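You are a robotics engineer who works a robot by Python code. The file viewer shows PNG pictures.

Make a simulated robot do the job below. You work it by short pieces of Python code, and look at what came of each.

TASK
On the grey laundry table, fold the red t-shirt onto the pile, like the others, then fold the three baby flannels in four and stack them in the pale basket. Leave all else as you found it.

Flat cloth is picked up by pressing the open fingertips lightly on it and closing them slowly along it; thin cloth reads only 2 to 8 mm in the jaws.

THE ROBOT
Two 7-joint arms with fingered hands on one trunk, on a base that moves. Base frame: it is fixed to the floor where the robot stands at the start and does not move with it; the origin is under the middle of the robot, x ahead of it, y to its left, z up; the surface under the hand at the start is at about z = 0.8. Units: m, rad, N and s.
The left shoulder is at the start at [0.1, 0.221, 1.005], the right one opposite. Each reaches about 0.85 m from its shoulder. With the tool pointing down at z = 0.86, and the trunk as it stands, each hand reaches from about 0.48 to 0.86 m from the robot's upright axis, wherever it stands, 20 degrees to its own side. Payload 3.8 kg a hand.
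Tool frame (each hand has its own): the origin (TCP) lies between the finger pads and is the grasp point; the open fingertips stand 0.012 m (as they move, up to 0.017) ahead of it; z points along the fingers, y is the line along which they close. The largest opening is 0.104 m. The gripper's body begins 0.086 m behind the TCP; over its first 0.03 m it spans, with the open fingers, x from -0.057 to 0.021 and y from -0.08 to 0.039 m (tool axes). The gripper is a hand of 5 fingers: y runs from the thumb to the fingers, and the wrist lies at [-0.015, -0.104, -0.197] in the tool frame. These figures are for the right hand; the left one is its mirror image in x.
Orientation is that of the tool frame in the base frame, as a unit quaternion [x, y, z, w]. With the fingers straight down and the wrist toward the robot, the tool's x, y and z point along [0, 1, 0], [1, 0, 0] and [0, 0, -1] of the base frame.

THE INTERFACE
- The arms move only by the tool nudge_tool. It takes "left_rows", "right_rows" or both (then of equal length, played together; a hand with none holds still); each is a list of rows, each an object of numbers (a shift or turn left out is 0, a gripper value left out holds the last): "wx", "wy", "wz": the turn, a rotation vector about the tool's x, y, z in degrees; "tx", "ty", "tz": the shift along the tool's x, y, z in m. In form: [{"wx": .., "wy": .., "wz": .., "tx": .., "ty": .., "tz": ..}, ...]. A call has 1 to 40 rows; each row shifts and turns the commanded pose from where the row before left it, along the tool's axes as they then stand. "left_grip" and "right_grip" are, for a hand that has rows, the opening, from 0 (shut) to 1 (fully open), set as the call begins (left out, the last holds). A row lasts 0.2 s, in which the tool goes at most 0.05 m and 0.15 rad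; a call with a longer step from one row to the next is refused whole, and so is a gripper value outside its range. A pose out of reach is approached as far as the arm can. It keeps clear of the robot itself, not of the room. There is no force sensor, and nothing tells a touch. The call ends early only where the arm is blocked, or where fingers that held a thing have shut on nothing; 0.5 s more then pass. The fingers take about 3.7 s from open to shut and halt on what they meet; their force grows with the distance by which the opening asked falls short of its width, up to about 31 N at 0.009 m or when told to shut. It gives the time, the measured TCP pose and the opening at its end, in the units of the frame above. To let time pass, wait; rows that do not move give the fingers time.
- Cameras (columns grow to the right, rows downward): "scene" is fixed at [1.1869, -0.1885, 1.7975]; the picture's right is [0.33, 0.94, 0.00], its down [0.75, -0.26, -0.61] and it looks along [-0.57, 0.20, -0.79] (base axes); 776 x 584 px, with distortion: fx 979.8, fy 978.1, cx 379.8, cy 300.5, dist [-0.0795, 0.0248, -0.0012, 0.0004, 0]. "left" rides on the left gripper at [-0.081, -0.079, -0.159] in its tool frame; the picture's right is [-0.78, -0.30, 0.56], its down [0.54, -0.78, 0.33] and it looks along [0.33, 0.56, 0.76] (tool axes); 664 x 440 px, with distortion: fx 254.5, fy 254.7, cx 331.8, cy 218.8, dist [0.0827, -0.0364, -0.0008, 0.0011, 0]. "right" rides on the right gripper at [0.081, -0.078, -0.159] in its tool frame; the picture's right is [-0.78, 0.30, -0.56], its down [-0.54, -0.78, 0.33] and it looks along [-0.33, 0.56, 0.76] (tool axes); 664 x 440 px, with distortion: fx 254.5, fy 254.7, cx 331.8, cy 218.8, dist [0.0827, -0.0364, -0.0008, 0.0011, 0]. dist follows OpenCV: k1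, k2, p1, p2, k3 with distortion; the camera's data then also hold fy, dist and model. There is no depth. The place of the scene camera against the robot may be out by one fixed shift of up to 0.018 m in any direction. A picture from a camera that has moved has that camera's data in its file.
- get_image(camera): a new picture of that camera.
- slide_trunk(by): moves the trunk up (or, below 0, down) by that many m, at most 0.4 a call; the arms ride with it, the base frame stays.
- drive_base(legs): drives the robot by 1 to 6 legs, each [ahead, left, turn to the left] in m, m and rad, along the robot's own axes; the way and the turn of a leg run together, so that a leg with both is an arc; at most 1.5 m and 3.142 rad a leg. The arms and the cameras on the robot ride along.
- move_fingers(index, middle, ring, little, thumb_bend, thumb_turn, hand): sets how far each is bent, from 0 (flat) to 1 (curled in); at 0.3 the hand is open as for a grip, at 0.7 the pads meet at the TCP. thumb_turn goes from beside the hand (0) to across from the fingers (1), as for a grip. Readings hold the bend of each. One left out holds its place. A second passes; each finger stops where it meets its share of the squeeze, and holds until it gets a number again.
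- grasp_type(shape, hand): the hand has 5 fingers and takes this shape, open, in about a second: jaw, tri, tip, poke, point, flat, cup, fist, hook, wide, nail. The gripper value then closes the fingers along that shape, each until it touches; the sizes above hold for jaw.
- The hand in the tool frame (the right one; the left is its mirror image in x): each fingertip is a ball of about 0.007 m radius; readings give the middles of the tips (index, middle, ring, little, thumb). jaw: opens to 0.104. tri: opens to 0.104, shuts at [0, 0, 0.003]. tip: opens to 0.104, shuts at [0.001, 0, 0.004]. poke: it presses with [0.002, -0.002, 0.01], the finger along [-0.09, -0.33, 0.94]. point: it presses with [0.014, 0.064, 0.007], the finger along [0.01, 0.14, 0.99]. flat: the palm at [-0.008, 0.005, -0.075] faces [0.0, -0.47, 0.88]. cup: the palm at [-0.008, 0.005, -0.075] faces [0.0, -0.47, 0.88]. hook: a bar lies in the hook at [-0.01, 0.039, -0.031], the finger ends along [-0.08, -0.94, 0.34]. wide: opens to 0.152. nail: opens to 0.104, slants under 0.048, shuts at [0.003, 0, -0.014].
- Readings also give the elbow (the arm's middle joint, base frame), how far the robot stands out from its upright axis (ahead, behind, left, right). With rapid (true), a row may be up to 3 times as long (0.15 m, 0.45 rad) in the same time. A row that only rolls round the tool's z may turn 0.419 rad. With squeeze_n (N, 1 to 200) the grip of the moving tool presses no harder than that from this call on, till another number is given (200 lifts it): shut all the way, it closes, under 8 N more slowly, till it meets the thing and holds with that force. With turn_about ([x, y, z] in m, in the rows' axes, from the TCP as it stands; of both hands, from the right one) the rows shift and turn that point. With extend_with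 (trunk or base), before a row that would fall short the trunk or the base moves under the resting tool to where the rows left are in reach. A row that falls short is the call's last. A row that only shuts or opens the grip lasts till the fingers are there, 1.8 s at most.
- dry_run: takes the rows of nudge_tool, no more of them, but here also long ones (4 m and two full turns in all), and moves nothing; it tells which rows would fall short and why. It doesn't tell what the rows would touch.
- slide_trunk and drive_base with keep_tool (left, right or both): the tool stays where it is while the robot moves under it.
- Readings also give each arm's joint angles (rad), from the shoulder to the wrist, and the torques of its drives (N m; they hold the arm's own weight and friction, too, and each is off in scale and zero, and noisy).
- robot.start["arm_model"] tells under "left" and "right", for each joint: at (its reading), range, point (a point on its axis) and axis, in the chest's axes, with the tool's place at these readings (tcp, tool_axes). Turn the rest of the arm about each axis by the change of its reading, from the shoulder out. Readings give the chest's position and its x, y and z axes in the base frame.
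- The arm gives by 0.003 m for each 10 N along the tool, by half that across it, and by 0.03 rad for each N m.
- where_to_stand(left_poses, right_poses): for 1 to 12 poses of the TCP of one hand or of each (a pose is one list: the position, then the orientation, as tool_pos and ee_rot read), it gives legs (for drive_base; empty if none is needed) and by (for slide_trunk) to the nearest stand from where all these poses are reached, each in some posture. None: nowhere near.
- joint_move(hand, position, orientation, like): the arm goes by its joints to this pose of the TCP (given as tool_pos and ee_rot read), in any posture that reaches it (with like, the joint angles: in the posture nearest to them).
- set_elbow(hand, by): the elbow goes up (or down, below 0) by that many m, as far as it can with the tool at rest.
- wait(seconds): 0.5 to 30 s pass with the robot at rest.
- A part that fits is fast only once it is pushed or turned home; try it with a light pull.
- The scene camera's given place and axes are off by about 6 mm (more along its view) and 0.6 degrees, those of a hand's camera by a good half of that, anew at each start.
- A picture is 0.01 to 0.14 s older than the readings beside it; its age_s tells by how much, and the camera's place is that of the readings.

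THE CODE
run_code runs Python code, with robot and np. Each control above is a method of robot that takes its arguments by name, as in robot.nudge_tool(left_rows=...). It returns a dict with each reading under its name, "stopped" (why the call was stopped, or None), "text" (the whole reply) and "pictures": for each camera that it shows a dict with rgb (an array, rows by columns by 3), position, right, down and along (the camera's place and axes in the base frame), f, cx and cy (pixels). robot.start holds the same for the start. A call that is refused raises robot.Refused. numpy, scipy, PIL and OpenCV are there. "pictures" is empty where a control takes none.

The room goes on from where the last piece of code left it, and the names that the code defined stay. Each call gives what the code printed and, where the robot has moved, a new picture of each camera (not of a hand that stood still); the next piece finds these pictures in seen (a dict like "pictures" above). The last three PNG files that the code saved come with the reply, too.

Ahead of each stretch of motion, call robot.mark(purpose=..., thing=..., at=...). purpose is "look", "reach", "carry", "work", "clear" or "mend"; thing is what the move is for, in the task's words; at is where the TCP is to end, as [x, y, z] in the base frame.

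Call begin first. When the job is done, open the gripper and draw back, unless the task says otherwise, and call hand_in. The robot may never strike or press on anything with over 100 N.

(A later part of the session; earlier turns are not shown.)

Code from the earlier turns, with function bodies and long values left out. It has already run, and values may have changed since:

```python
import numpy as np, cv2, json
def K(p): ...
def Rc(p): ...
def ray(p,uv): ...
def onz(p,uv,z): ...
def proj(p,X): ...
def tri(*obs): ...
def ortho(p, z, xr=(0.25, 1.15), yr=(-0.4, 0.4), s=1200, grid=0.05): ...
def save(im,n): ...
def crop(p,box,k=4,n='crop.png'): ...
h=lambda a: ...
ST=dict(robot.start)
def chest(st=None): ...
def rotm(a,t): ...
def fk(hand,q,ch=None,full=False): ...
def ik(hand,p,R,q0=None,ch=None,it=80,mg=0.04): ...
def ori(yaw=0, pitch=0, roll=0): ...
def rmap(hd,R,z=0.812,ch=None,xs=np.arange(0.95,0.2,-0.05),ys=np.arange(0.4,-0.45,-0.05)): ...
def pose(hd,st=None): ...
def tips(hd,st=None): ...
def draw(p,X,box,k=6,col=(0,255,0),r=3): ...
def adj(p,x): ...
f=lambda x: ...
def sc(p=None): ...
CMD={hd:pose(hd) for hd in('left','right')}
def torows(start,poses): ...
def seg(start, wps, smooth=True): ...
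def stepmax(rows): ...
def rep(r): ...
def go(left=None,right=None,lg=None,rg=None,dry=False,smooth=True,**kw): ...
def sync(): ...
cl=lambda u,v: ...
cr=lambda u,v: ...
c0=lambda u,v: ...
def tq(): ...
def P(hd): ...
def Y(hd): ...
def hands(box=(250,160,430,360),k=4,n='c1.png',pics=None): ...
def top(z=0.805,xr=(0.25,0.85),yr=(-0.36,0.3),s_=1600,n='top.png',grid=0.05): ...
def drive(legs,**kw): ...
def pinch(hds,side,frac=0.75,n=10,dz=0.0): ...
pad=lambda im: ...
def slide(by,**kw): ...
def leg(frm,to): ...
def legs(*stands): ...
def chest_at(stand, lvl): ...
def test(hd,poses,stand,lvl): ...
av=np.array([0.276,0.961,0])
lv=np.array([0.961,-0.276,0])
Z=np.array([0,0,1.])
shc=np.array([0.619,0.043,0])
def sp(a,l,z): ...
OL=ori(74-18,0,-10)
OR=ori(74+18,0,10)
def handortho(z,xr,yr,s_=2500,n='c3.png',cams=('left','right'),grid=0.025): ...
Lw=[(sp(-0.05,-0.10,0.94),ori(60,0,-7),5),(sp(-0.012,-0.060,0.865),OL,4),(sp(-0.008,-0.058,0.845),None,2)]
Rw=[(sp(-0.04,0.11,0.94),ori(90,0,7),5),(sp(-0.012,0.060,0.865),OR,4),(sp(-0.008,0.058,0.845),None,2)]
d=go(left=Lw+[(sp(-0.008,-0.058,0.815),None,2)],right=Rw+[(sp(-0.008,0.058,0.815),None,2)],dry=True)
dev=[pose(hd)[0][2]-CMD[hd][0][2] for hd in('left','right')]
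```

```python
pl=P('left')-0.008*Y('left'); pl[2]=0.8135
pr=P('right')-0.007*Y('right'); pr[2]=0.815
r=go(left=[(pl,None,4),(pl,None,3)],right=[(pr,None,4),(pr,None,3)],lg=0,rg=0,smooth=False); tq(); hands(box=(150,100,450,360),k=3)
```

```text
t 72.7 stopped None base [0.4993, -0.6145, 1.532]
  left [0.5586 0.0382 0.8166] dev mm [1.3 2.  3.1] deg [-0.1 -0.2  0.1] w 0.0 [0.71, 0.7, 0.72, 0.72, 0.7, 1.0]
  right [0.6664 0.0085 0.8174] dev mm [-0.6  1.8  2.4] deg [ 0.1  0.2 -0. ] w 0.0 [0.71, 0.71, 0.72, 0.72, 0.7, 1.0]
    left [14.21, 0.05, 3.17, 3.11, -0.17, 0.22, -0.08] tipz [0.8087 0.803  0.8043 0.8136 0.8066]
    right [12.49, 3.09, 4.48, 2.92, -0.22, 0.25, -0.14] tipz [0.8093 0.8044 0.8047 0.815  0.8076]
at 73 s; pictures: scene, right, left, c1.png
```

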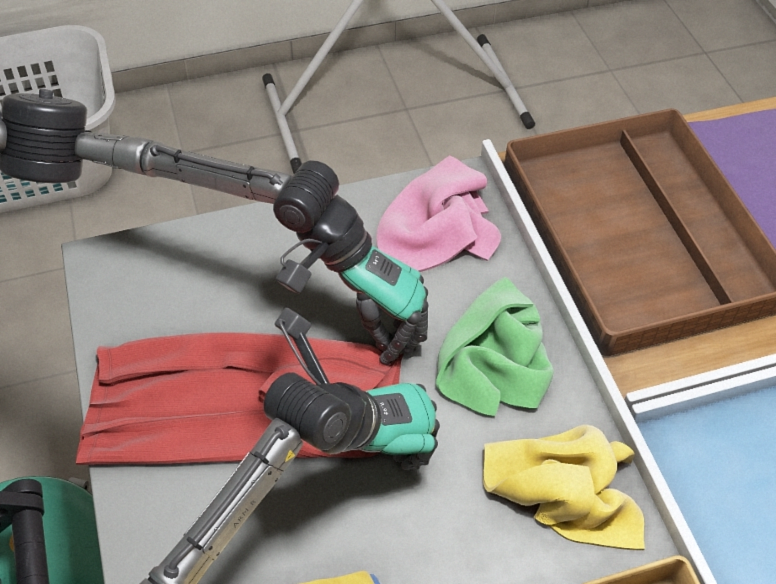

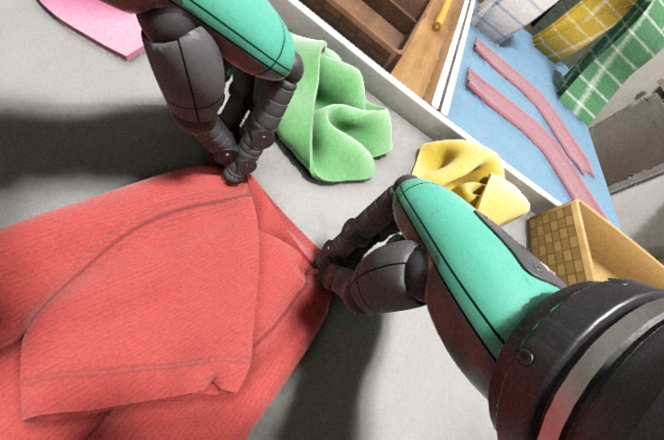

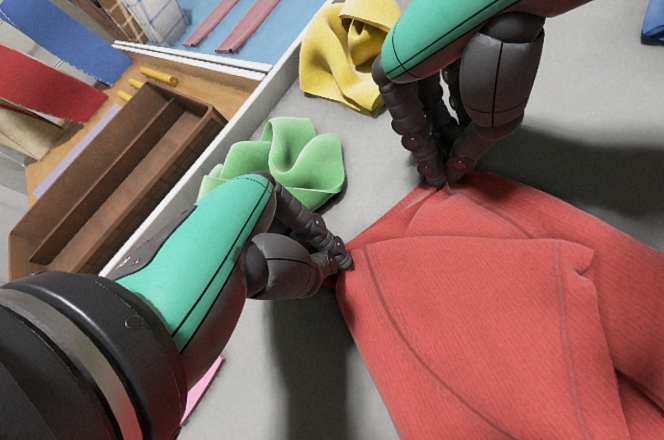

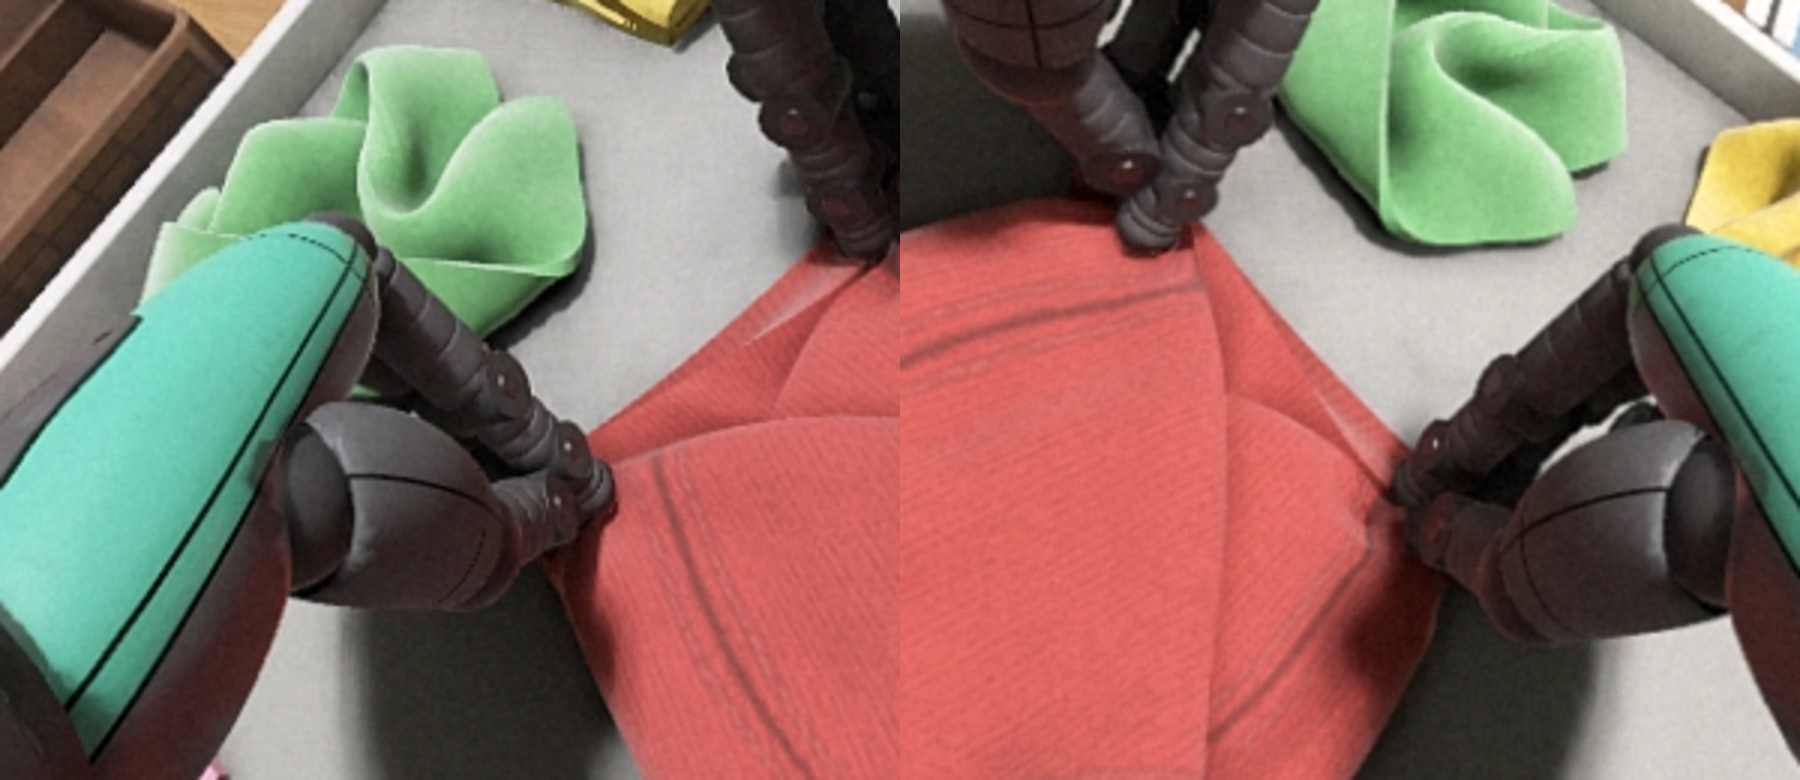

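```python
robot.mark(purpose='work',thing='red t-shirt, fold the collar end over to the hem',at=[0.46,-0.29,0.84])
def both(path,l=0.056,yw=18,rl=10,hd0=74):
    Lw=[(sp(a,-l+dl,z),ori(hd0-yw,pt,-rl),n) for a,dl,z,pt,n in path]; Rw=[(sp(a,l+dl,z),ori(hd0+yw,pt,rl),n) for a,dl,z,pt,n in path]
    return dict(left=Lw,right=Rw)
r=go(**both([(-0.030,0,0.85,0,3),(-0.055,0,0.90,3,3),(-0.085,0,0.935,6,3)]))
hands(box=(100,60,500,440),k=2); s=sc(); crop(s,(40,250,480,500),3,'c2.png');
```

```text
t 76.2 stopped None base [0.4993, -0.6145, 1.532]
  left [ 0.5424 -0.021   0.9339] dev mm [ 0.7  2.2 -1.1] deg [-0.2 -0.   0.1] w 0.0 [0.72, 0.7, 0.72, 0.72, 0.7, 1.0]
  right [ 0.6494 -0.0518  0.9346] dev mm [ 0.   2.3 -0.4] deg [-0.2  0.1  0. ] w 0.0 [0.71, 0.71, 0.72, 0.72, 0.71, 1.0]
at 77 s; pictures: scene, right, left, c1.png, c2.png
```

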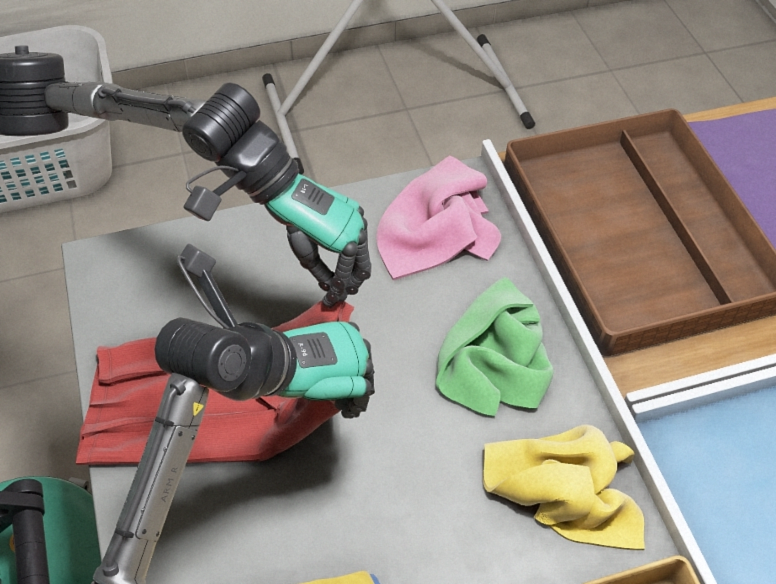

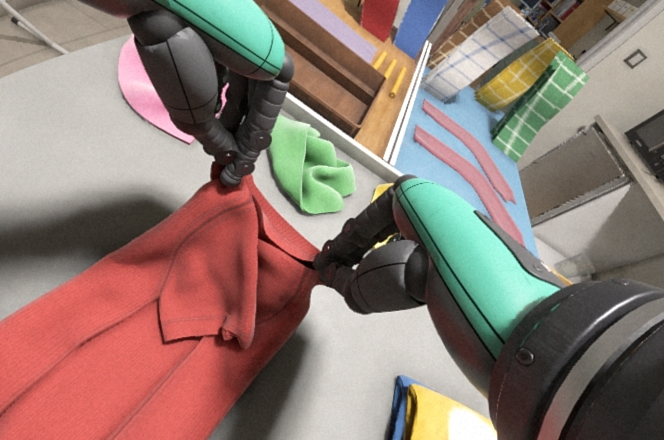

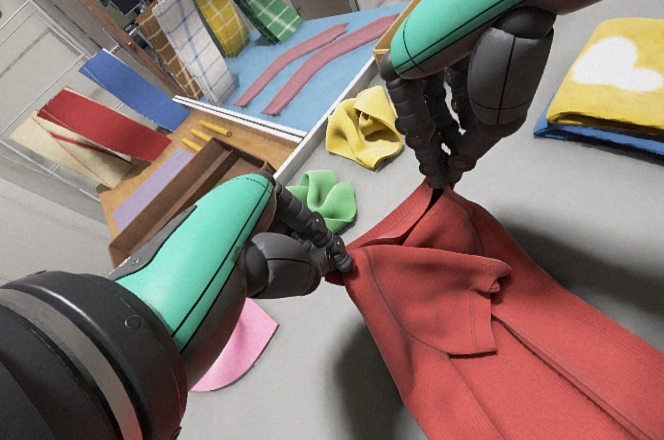

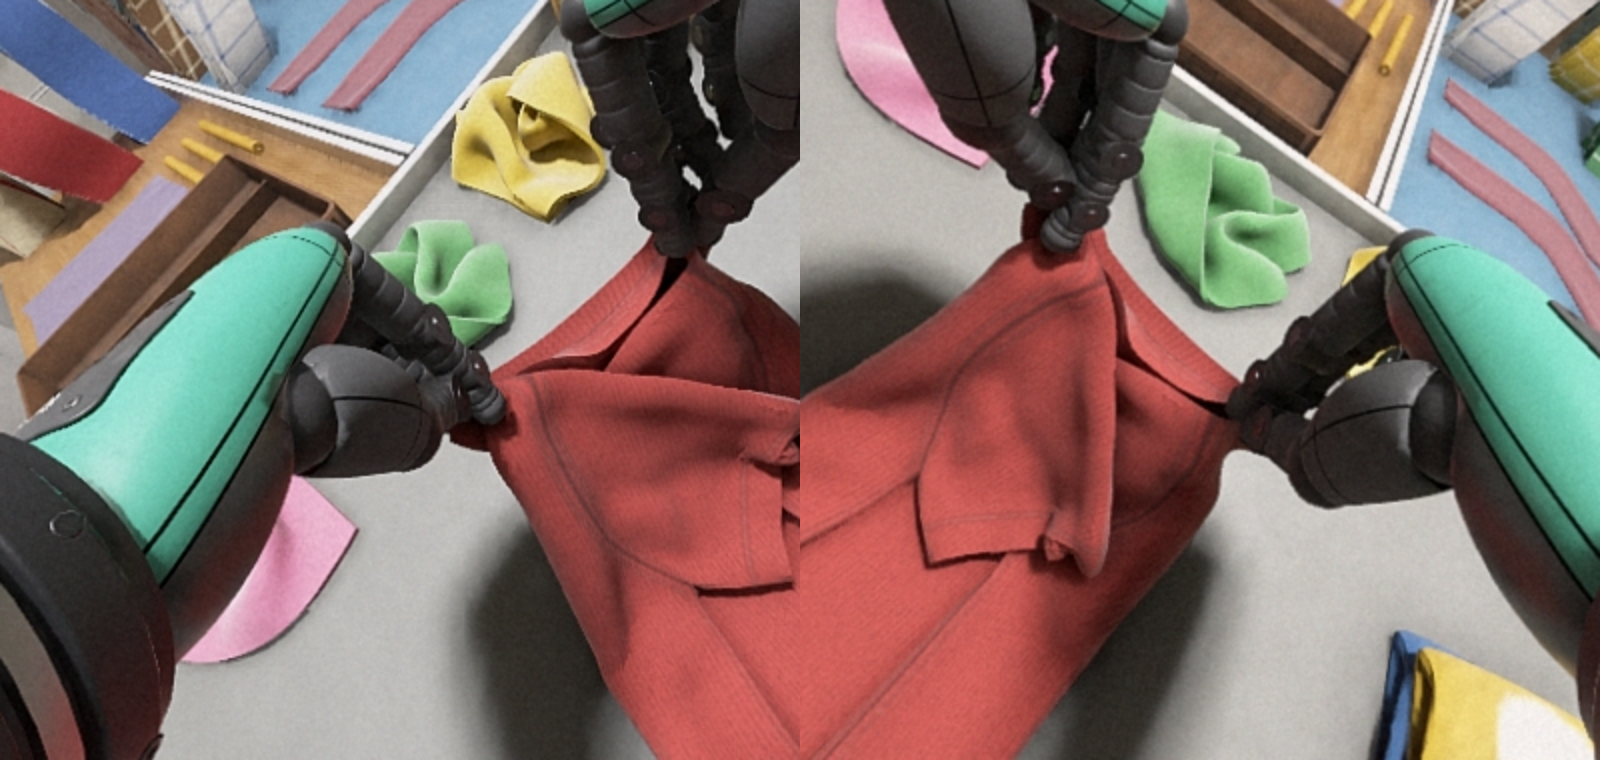

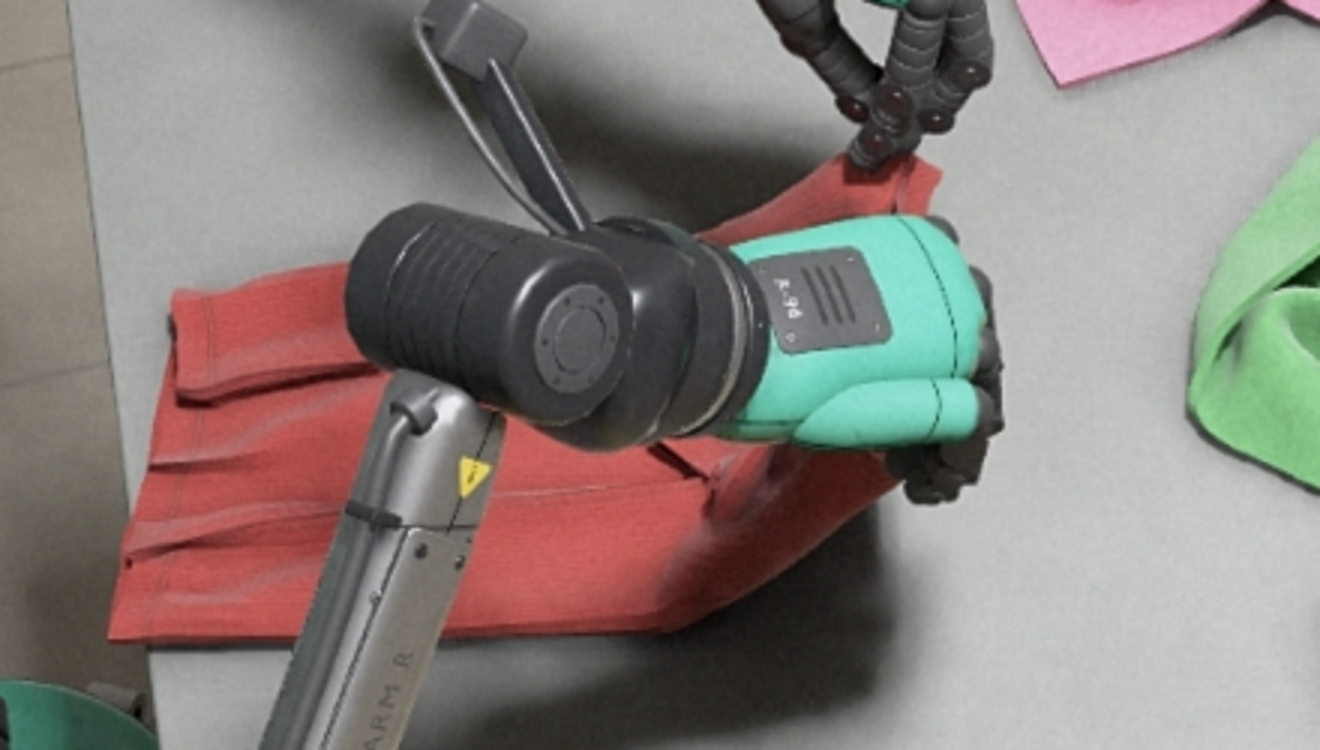

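```python
r=go(**both([(-0.108,0,0.949,10,2)]))
x,y,a=ST['robot x, y, heading']
r=drive(legs((x-0.155*av[0],y-0.155*av[1],a)))
for hd in('left','right'): d_=P(hd)-shc; print(hd,d_@av,d_@lv)
print(ST['stands out'])
hands(box=(60,60,600,440),k=2,n='c5.png'); s=top(0.806,(0.35,0.75),(-0.4,0.05),2000)
```

```text
t 77.5 stopped None base [0.4993, -0.6145, 1.532]
  left [ 0.5355 -0.0431  0.9473] dev mm [ 0.1  2.2 -1.7] deg [-0.2  0.2  0.2] w 0.0 [0.72, 0.7, 0.72, 0.72, 0.7, 1.0]
  right [ 0.6429 -0.073   0.9488] dev mm [-0.1  3.2 -0.2] deg [-0.3  0.1  0. ] w 0.0 [0.71, 0.71, 0.72, 0.72, 0.71, 1.0]
t 79.5 stopped None base [0.465, -0.761, 1.53]
  left [ 0.4933 -0.1927  0.9485] dev mm [0. 0. 0.] deg [0. 0. 0.] w 0.0 [0.72, 0.7, 0.72, 0.72, 0.7, 1.0]
  right [ 0.6001 -0.2225  0.9499] dev mm [0. 0. 0.] deg [0. 0. 0.] w 0.0 [0.71, 0.71, 0.72, 0.72, 0.71, 1.0]
left -0.2612009 -0.05574449999999997
right -0.26036190000000003 0.055115099999999986
[0.62, 0.38, 0.42, 0.48]
at 80 s; pictures: scene, right, left, top.png
```

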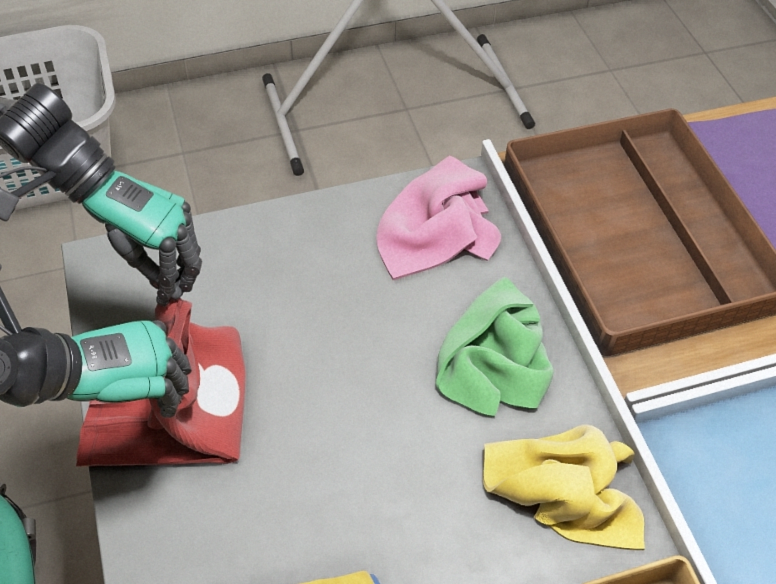

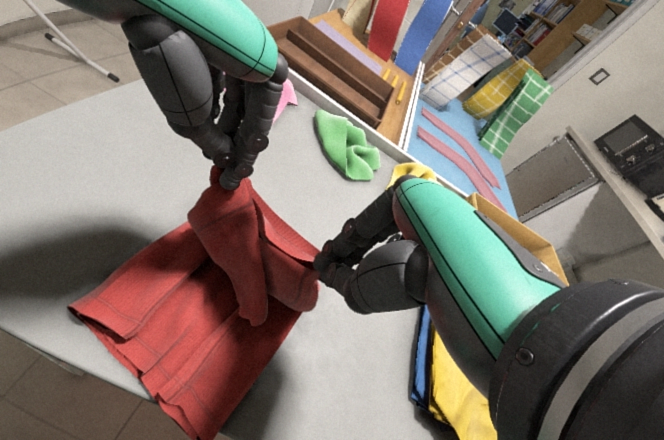

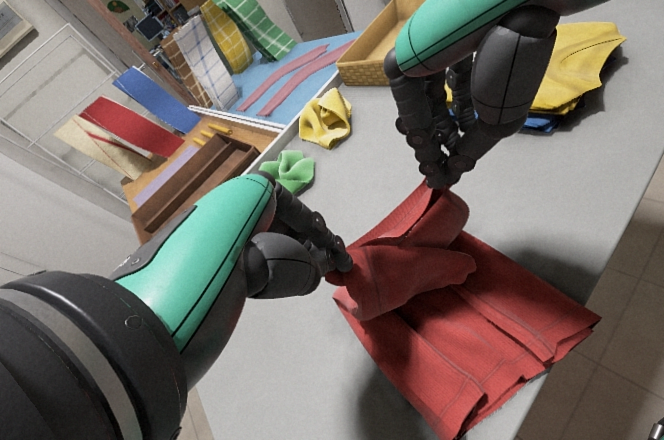

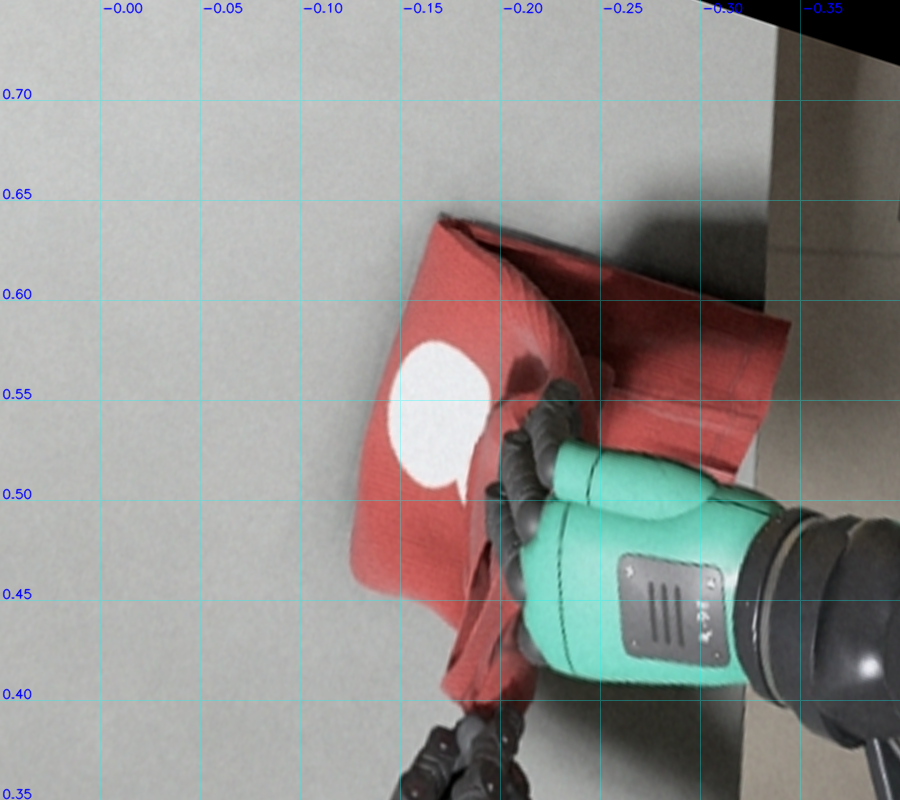

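```python
w=both([(-0.305,0,0.925,18,3),(-0.342,0,0.882,27,3),(-0.358,0,0.842,35,4)],l=0.057,yw=14,rl=8)
d=go(**w,dry=True)
if 'every row is in reach' in d['text']:
    r=go(**w)
    hands(box=(100,60,540,440),k=2,n='c5.png'); s=top(0.815,(0.35,0.75),(-0.4,-0.05),2400)
```

```text
{'left_rows': array([0.021, 0.055]), 'right_rows': array([0.021, 0.056])}
every row is in reach
left fingertips at the last pose, as now bent (base frame): [[0.471, -0.288, 0.839], [0.458, -0.271, 0.839], [0.443, -0.268, 0.838], [0.427, -0.264, 0.848], [0.466, -0.277, 0.848]]
right fingertips at the last pose, as now bent (base frame): [[0.568, -0.314, 0.839], [0.585, -0.311, 0.838], [0.603, -0.315, 0.837], [0.619, -0.319, 0.847], [0.577, -0.318, 0.836]]
t 82.5 stopped None base [0.4651, -0.7605, 1.53]
  left [ 0.4663 -0.2841  0.8415] dev mm [ 0.9  1.2 -0.5] deg [-0.1 -0.   0.1] w 0.0 [0.72, 0.7, 0.72, 0.72, 0.7, 1.0]
  right [ 0.5749 -0.3153  0.8414] dev mm [-0.1  1.5 -0.6] deg [-0.1 -0.3 -0. ] w 0.0 [0.71, 0.71, 0.72, 0.72, 0.71, 1.0]
at 83 s; pictures: scene, right, left, c5.png, top.png
```

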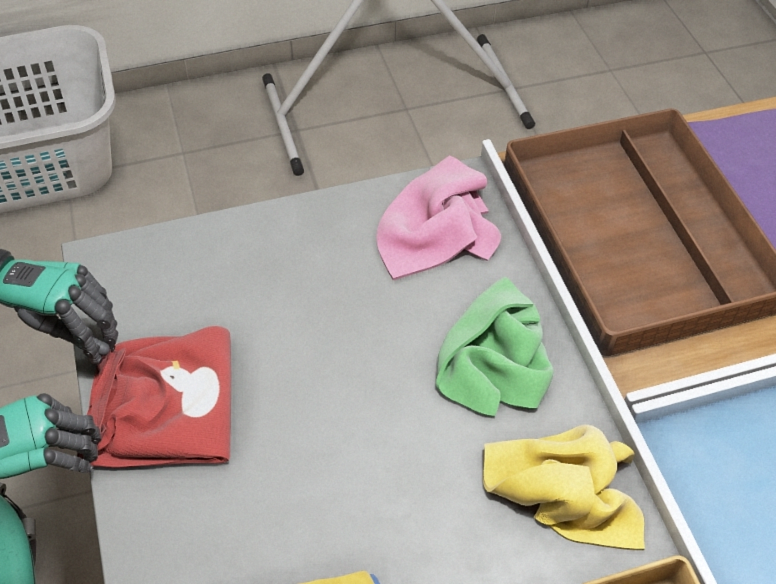

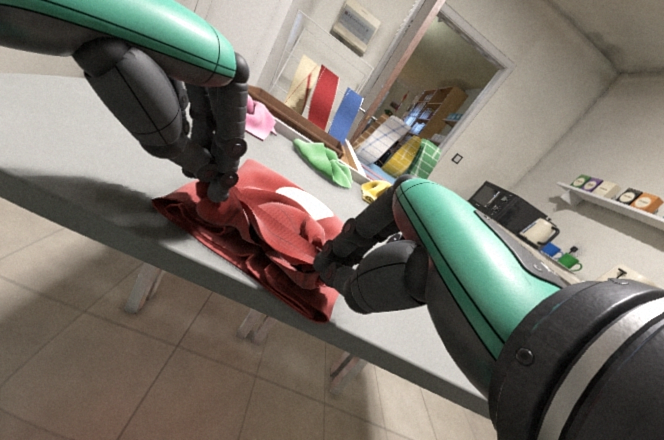

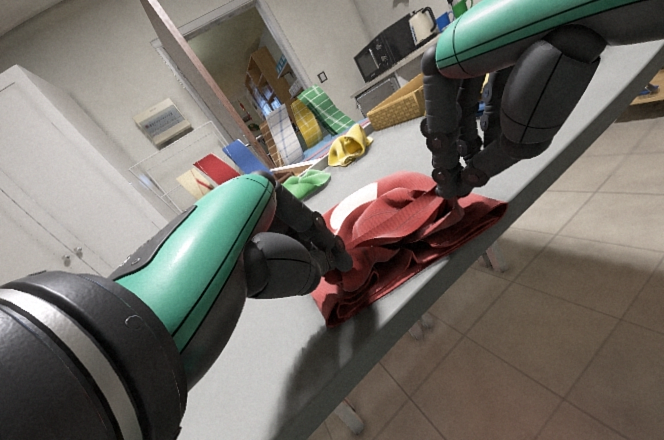

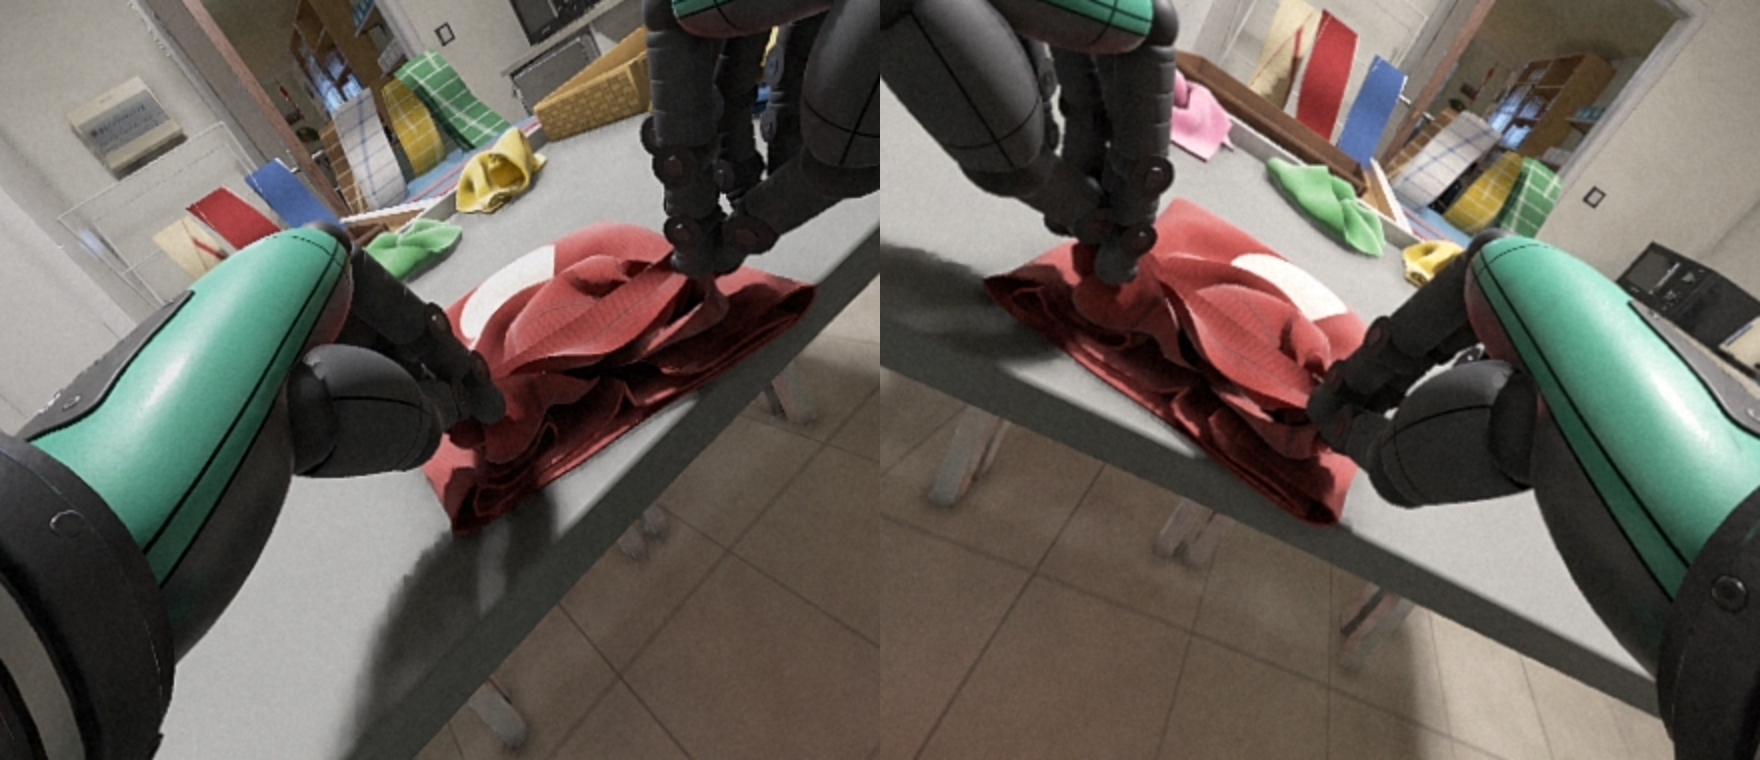

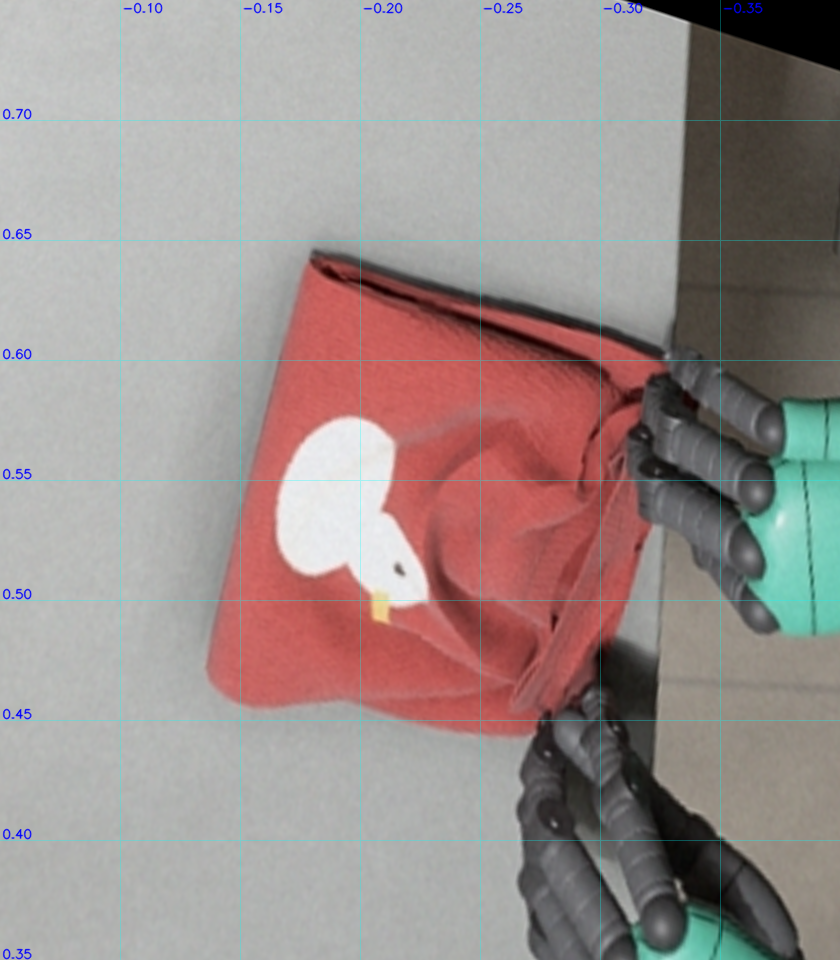

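```python
robot.mark(purpose='clear',thing='red t-shirt, shoulders',at=sp(-0.41,-0.057,0.836).tolist())
r=go(**both([(-0.374,0,0.838,26,5),(-0.392,0,0.836,18,3),(-0.412,0,0.835,14,3)],l=0.057,yw=16,rl=8),lg=0.25,rg=0.25,smooth=False)
hands(box=(130,120,530,380),k=2,n='c5.png'); s=top(0.815,(0.35,0.75),(-0.4,-0.05),2400); crop(s,(30,300,260,490),6,'c2.png');
```

```text
t 85.9 stopped None base [0.4652, -0.7605, 1.53]
  left [ 0.451  -0.3362  0.8343] dev mm [ 0.5  1.  -0.7] deg [ 0.1 -0.2  0.2] w 0.0261 [0.6, 0.6, 0.6, 0.6, 0.6, 1.0]
  right [ 0.5611 -0.361   0.8333] dev mm [ 1.   7.7 -1.7] deg [ 1.3 -0.1 -0.3] w 0.0281 [0.6, 0.6, 0.6, 0.6, 0.59, 1.0]
at 86 s; pictures: scene, right, left, c5.png, top.png, c2.png
```

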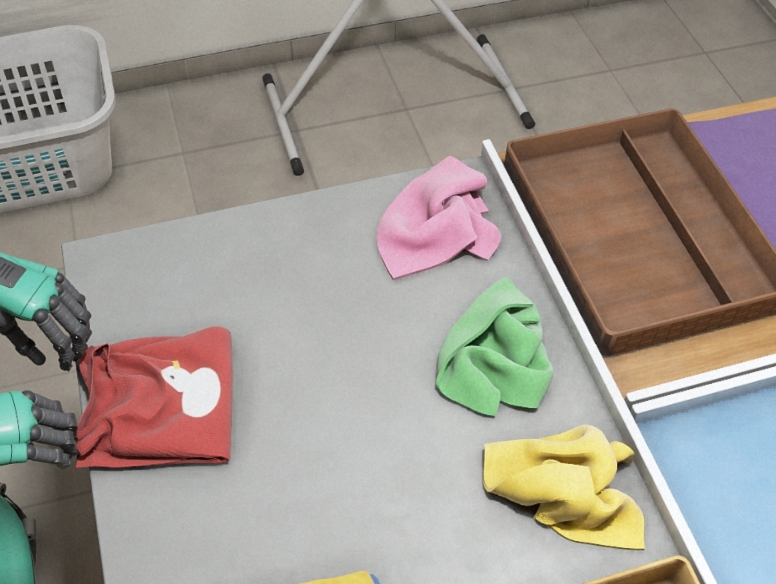

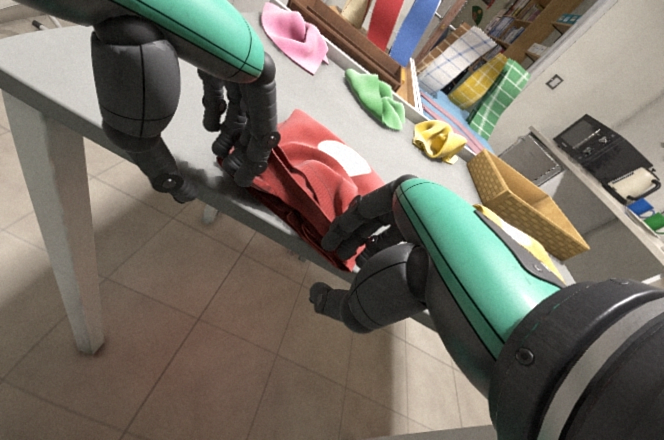

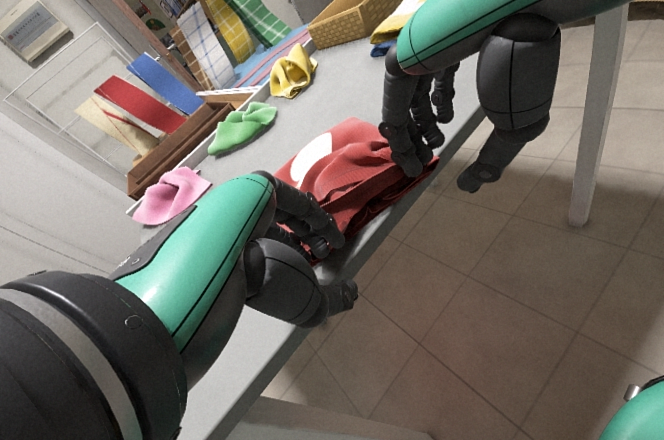

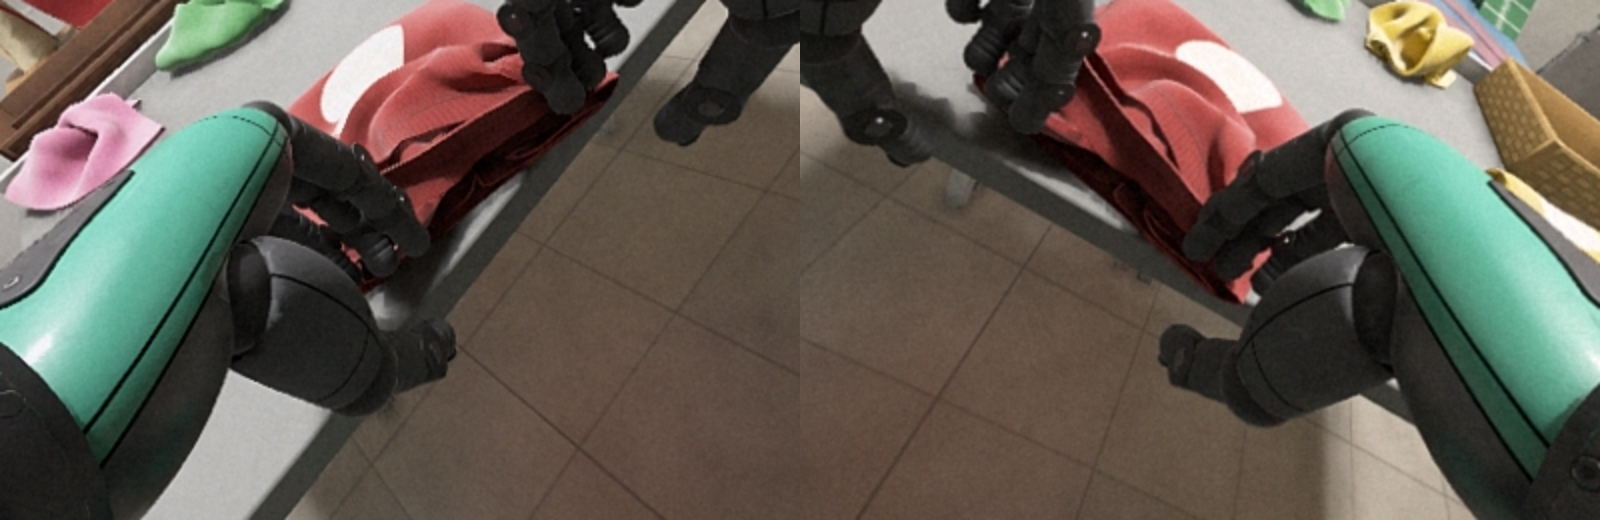

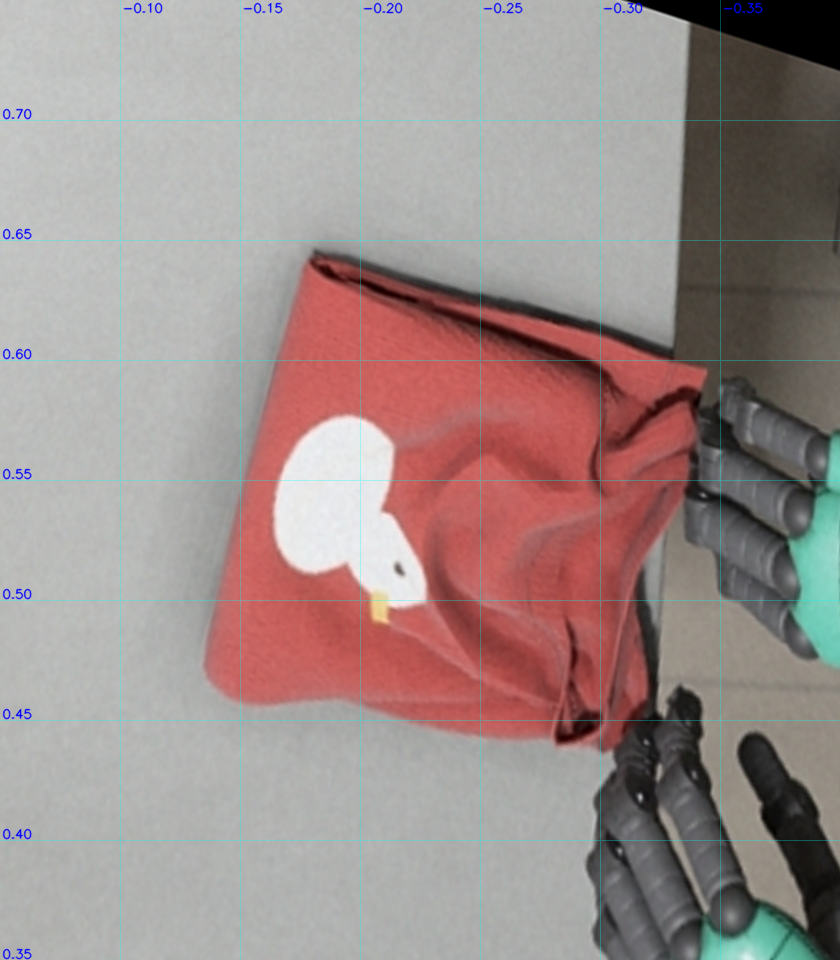

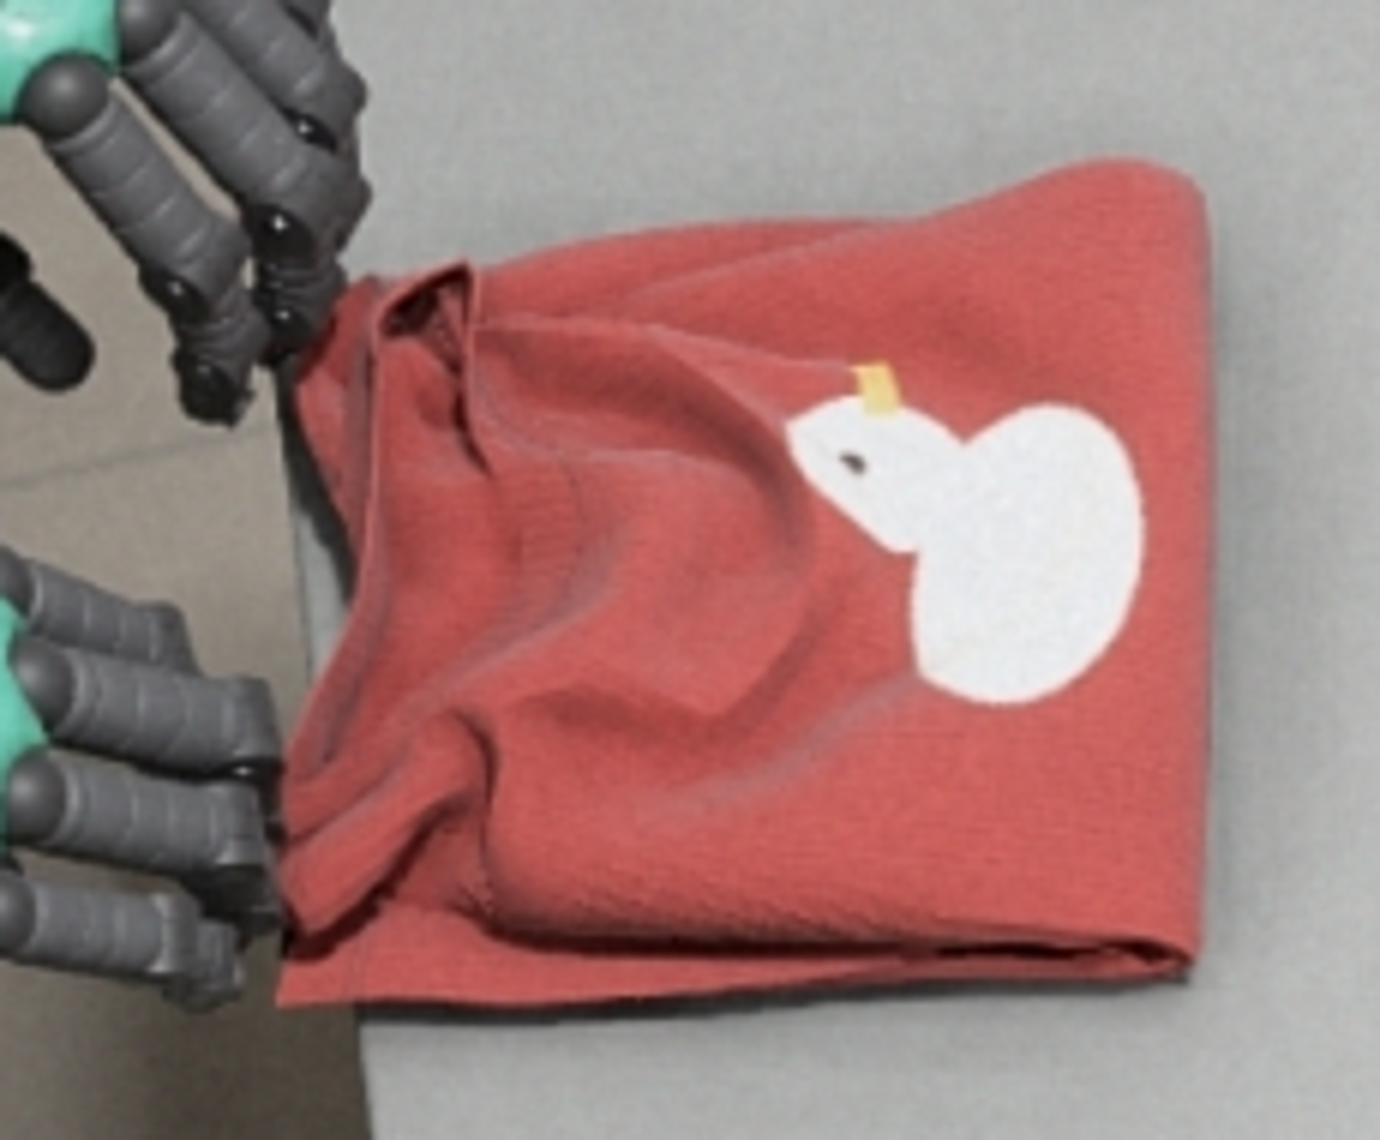

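```python
print(r['text'][:400])
CMD['right']=pose('right')
l_=robot.get_image(camera='left')['pictures']['left']; r_=robot.get_image(camera='right')['pictures']['right']; s=sc()
def bright(im,g=0.7): return (255*(im/255.)**g).astype(np.uint8)
save(np.hstack([bright(crop(l_,(260,100,460,280),5,None)),bright(crop(r_,(200,100,400,280),5,None))]),'c1.png')
```

```text
time_s: 85.9
left_tool_pos: [0.451, -0.3362, 0.8343]
left_ee_rot: [0.279, 0.95, 0.099, 0.101]
left_gripper_width: 0.0261
left_shape: jaw
left_bend: [0.6, 0.6, 0.6, 0.6, 0.6, 1.0]
left_fingertips: [[-0.0059, 0.0204, 0.0041], [0.0111, 0.0199, 0.004], [0.0273, 0.0212, -0.0002], [0.0426, 0.0226, -0.0122], [-0.0001, -0.0213, 0.0035]]
left_joint angles: [0.714, 0.897, -0.997, 2.339, 0.435, -0.981, 0.834
at 86 s; pictures: c1.png
```

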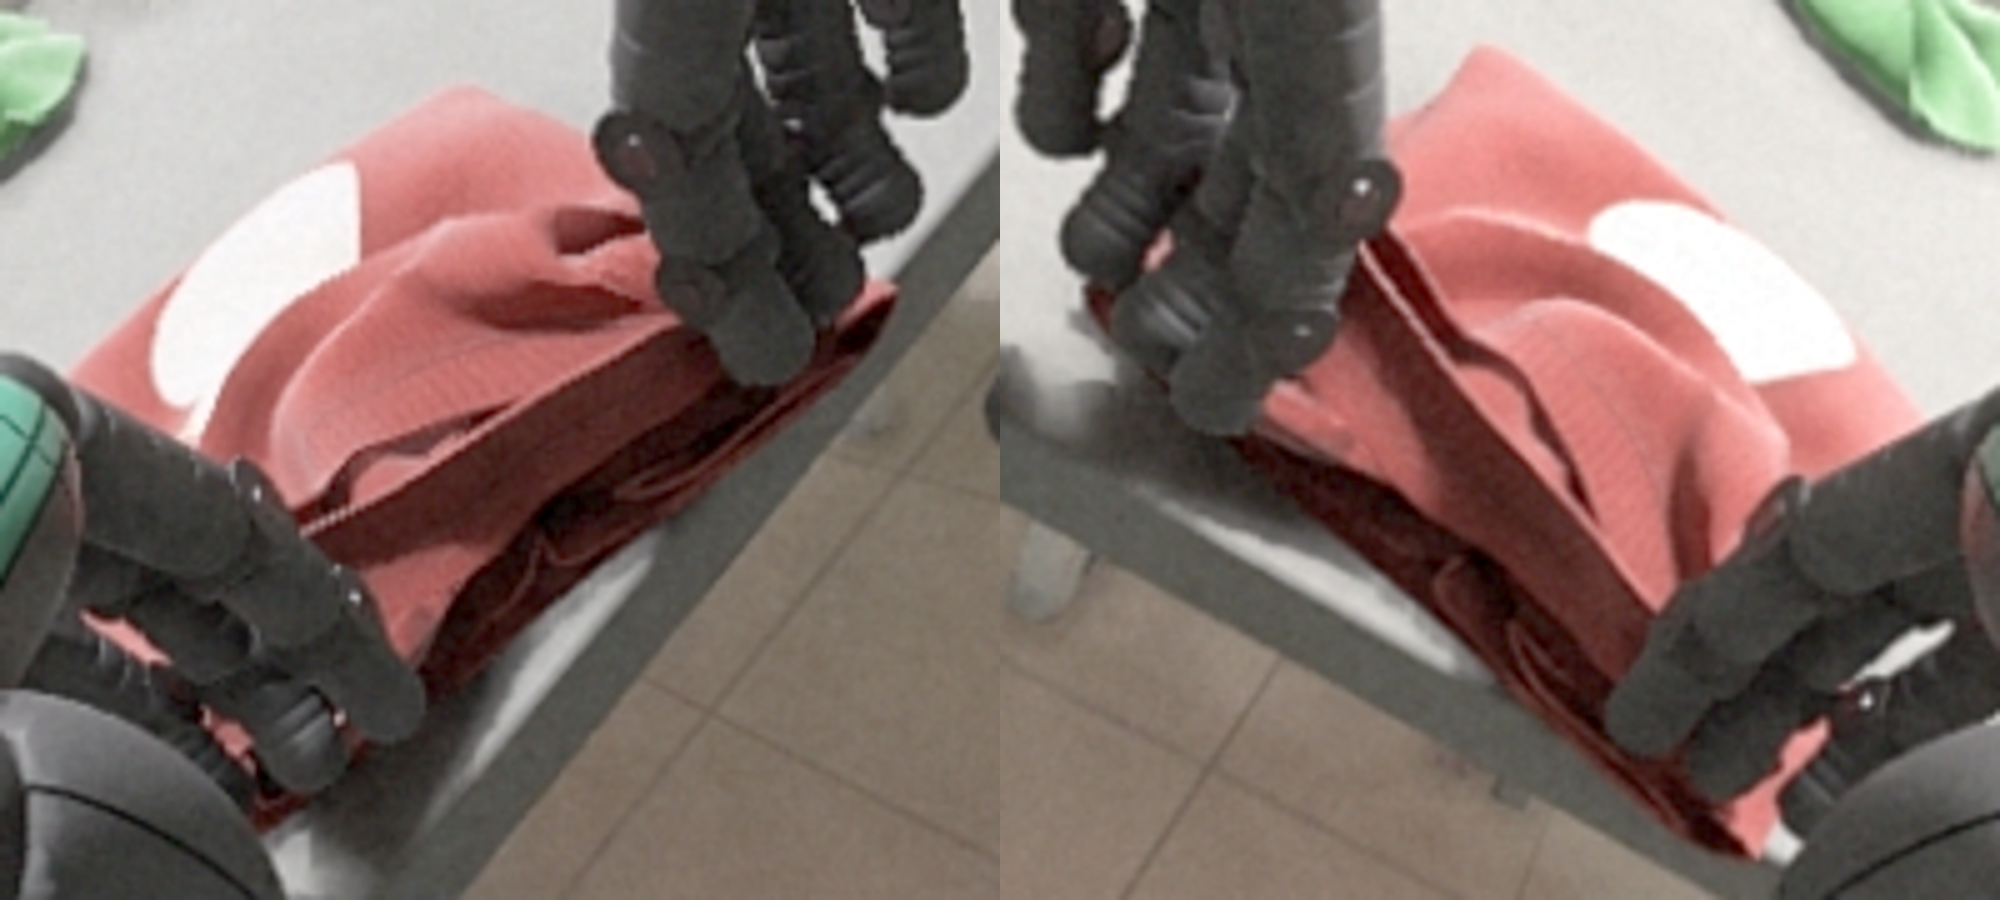

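```python
cl=lambda u,v:(260+u/5-.5,100+v/5-.5); cr=lambda u,v:(200+(u-1000)/5-.5,100+v/5-.5); cs=lambda u,v:(30+u/6-.5,300+v/6-.5)
print('bump',tri((l_,cl(455,220)),(r_,cr(1785,440)),(s,cs(715,710))))
print('duck corner',tri((l_,cl(355,165)),(r_,cr(1852,352)),(s,cs(1030,700))))
print('left collar tip',tri((r_,cr(1372,232)),(s,cs(468,262))))
print('hem right',tri((l_,cl(897,290)),(r_,cr(1760,852)),(s,cs(278,1003))))
print('hem left',tri((l_,cl(262,830)),(r_,cr(1090,295))))
print('fold left top',tri((r_,cr(1482,47)),(s,cs(1120,158))))
print('fold right',tri((l_,cl(465,88)),(s,cs(1190,945))))
print('back collar mid',tri((l_,cl(530,400)),(r_,cr(1540,510))))
```

```text
bump (array([ 0.5704, -0.2501,  0.836 ]), [0.0038, 0.0015, 0.0026])
duck corner (array([ 0.586 , -0.1934,  0.8333]), [0.003, 0.0014, 0.0021])
left collar tip (array([ 0.4749, -0.2792,  0.8503]), [0.0073, 0.0073])
hem right (array([ 0.5903, -0.3393,  0.8128]), [0.0061, 0.0023, 0.0063])
hem left (array([ 0.4409, -0.2853,  0.8036]), [0.0012, 0.0012])
fold left top (array([ 0.4698, -0.1496,  0.8283]), [0.0021, 0.0021])
fold right (array([ 0.6354, -0.1766,  0.8142]), [0.0027, 0.0027])
back collar mid (array([ 0.529 , -0.3054,  0.8337]), [0.0024, 0.0024])
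at 86 s; pictures: none, as the robot has not moved
```

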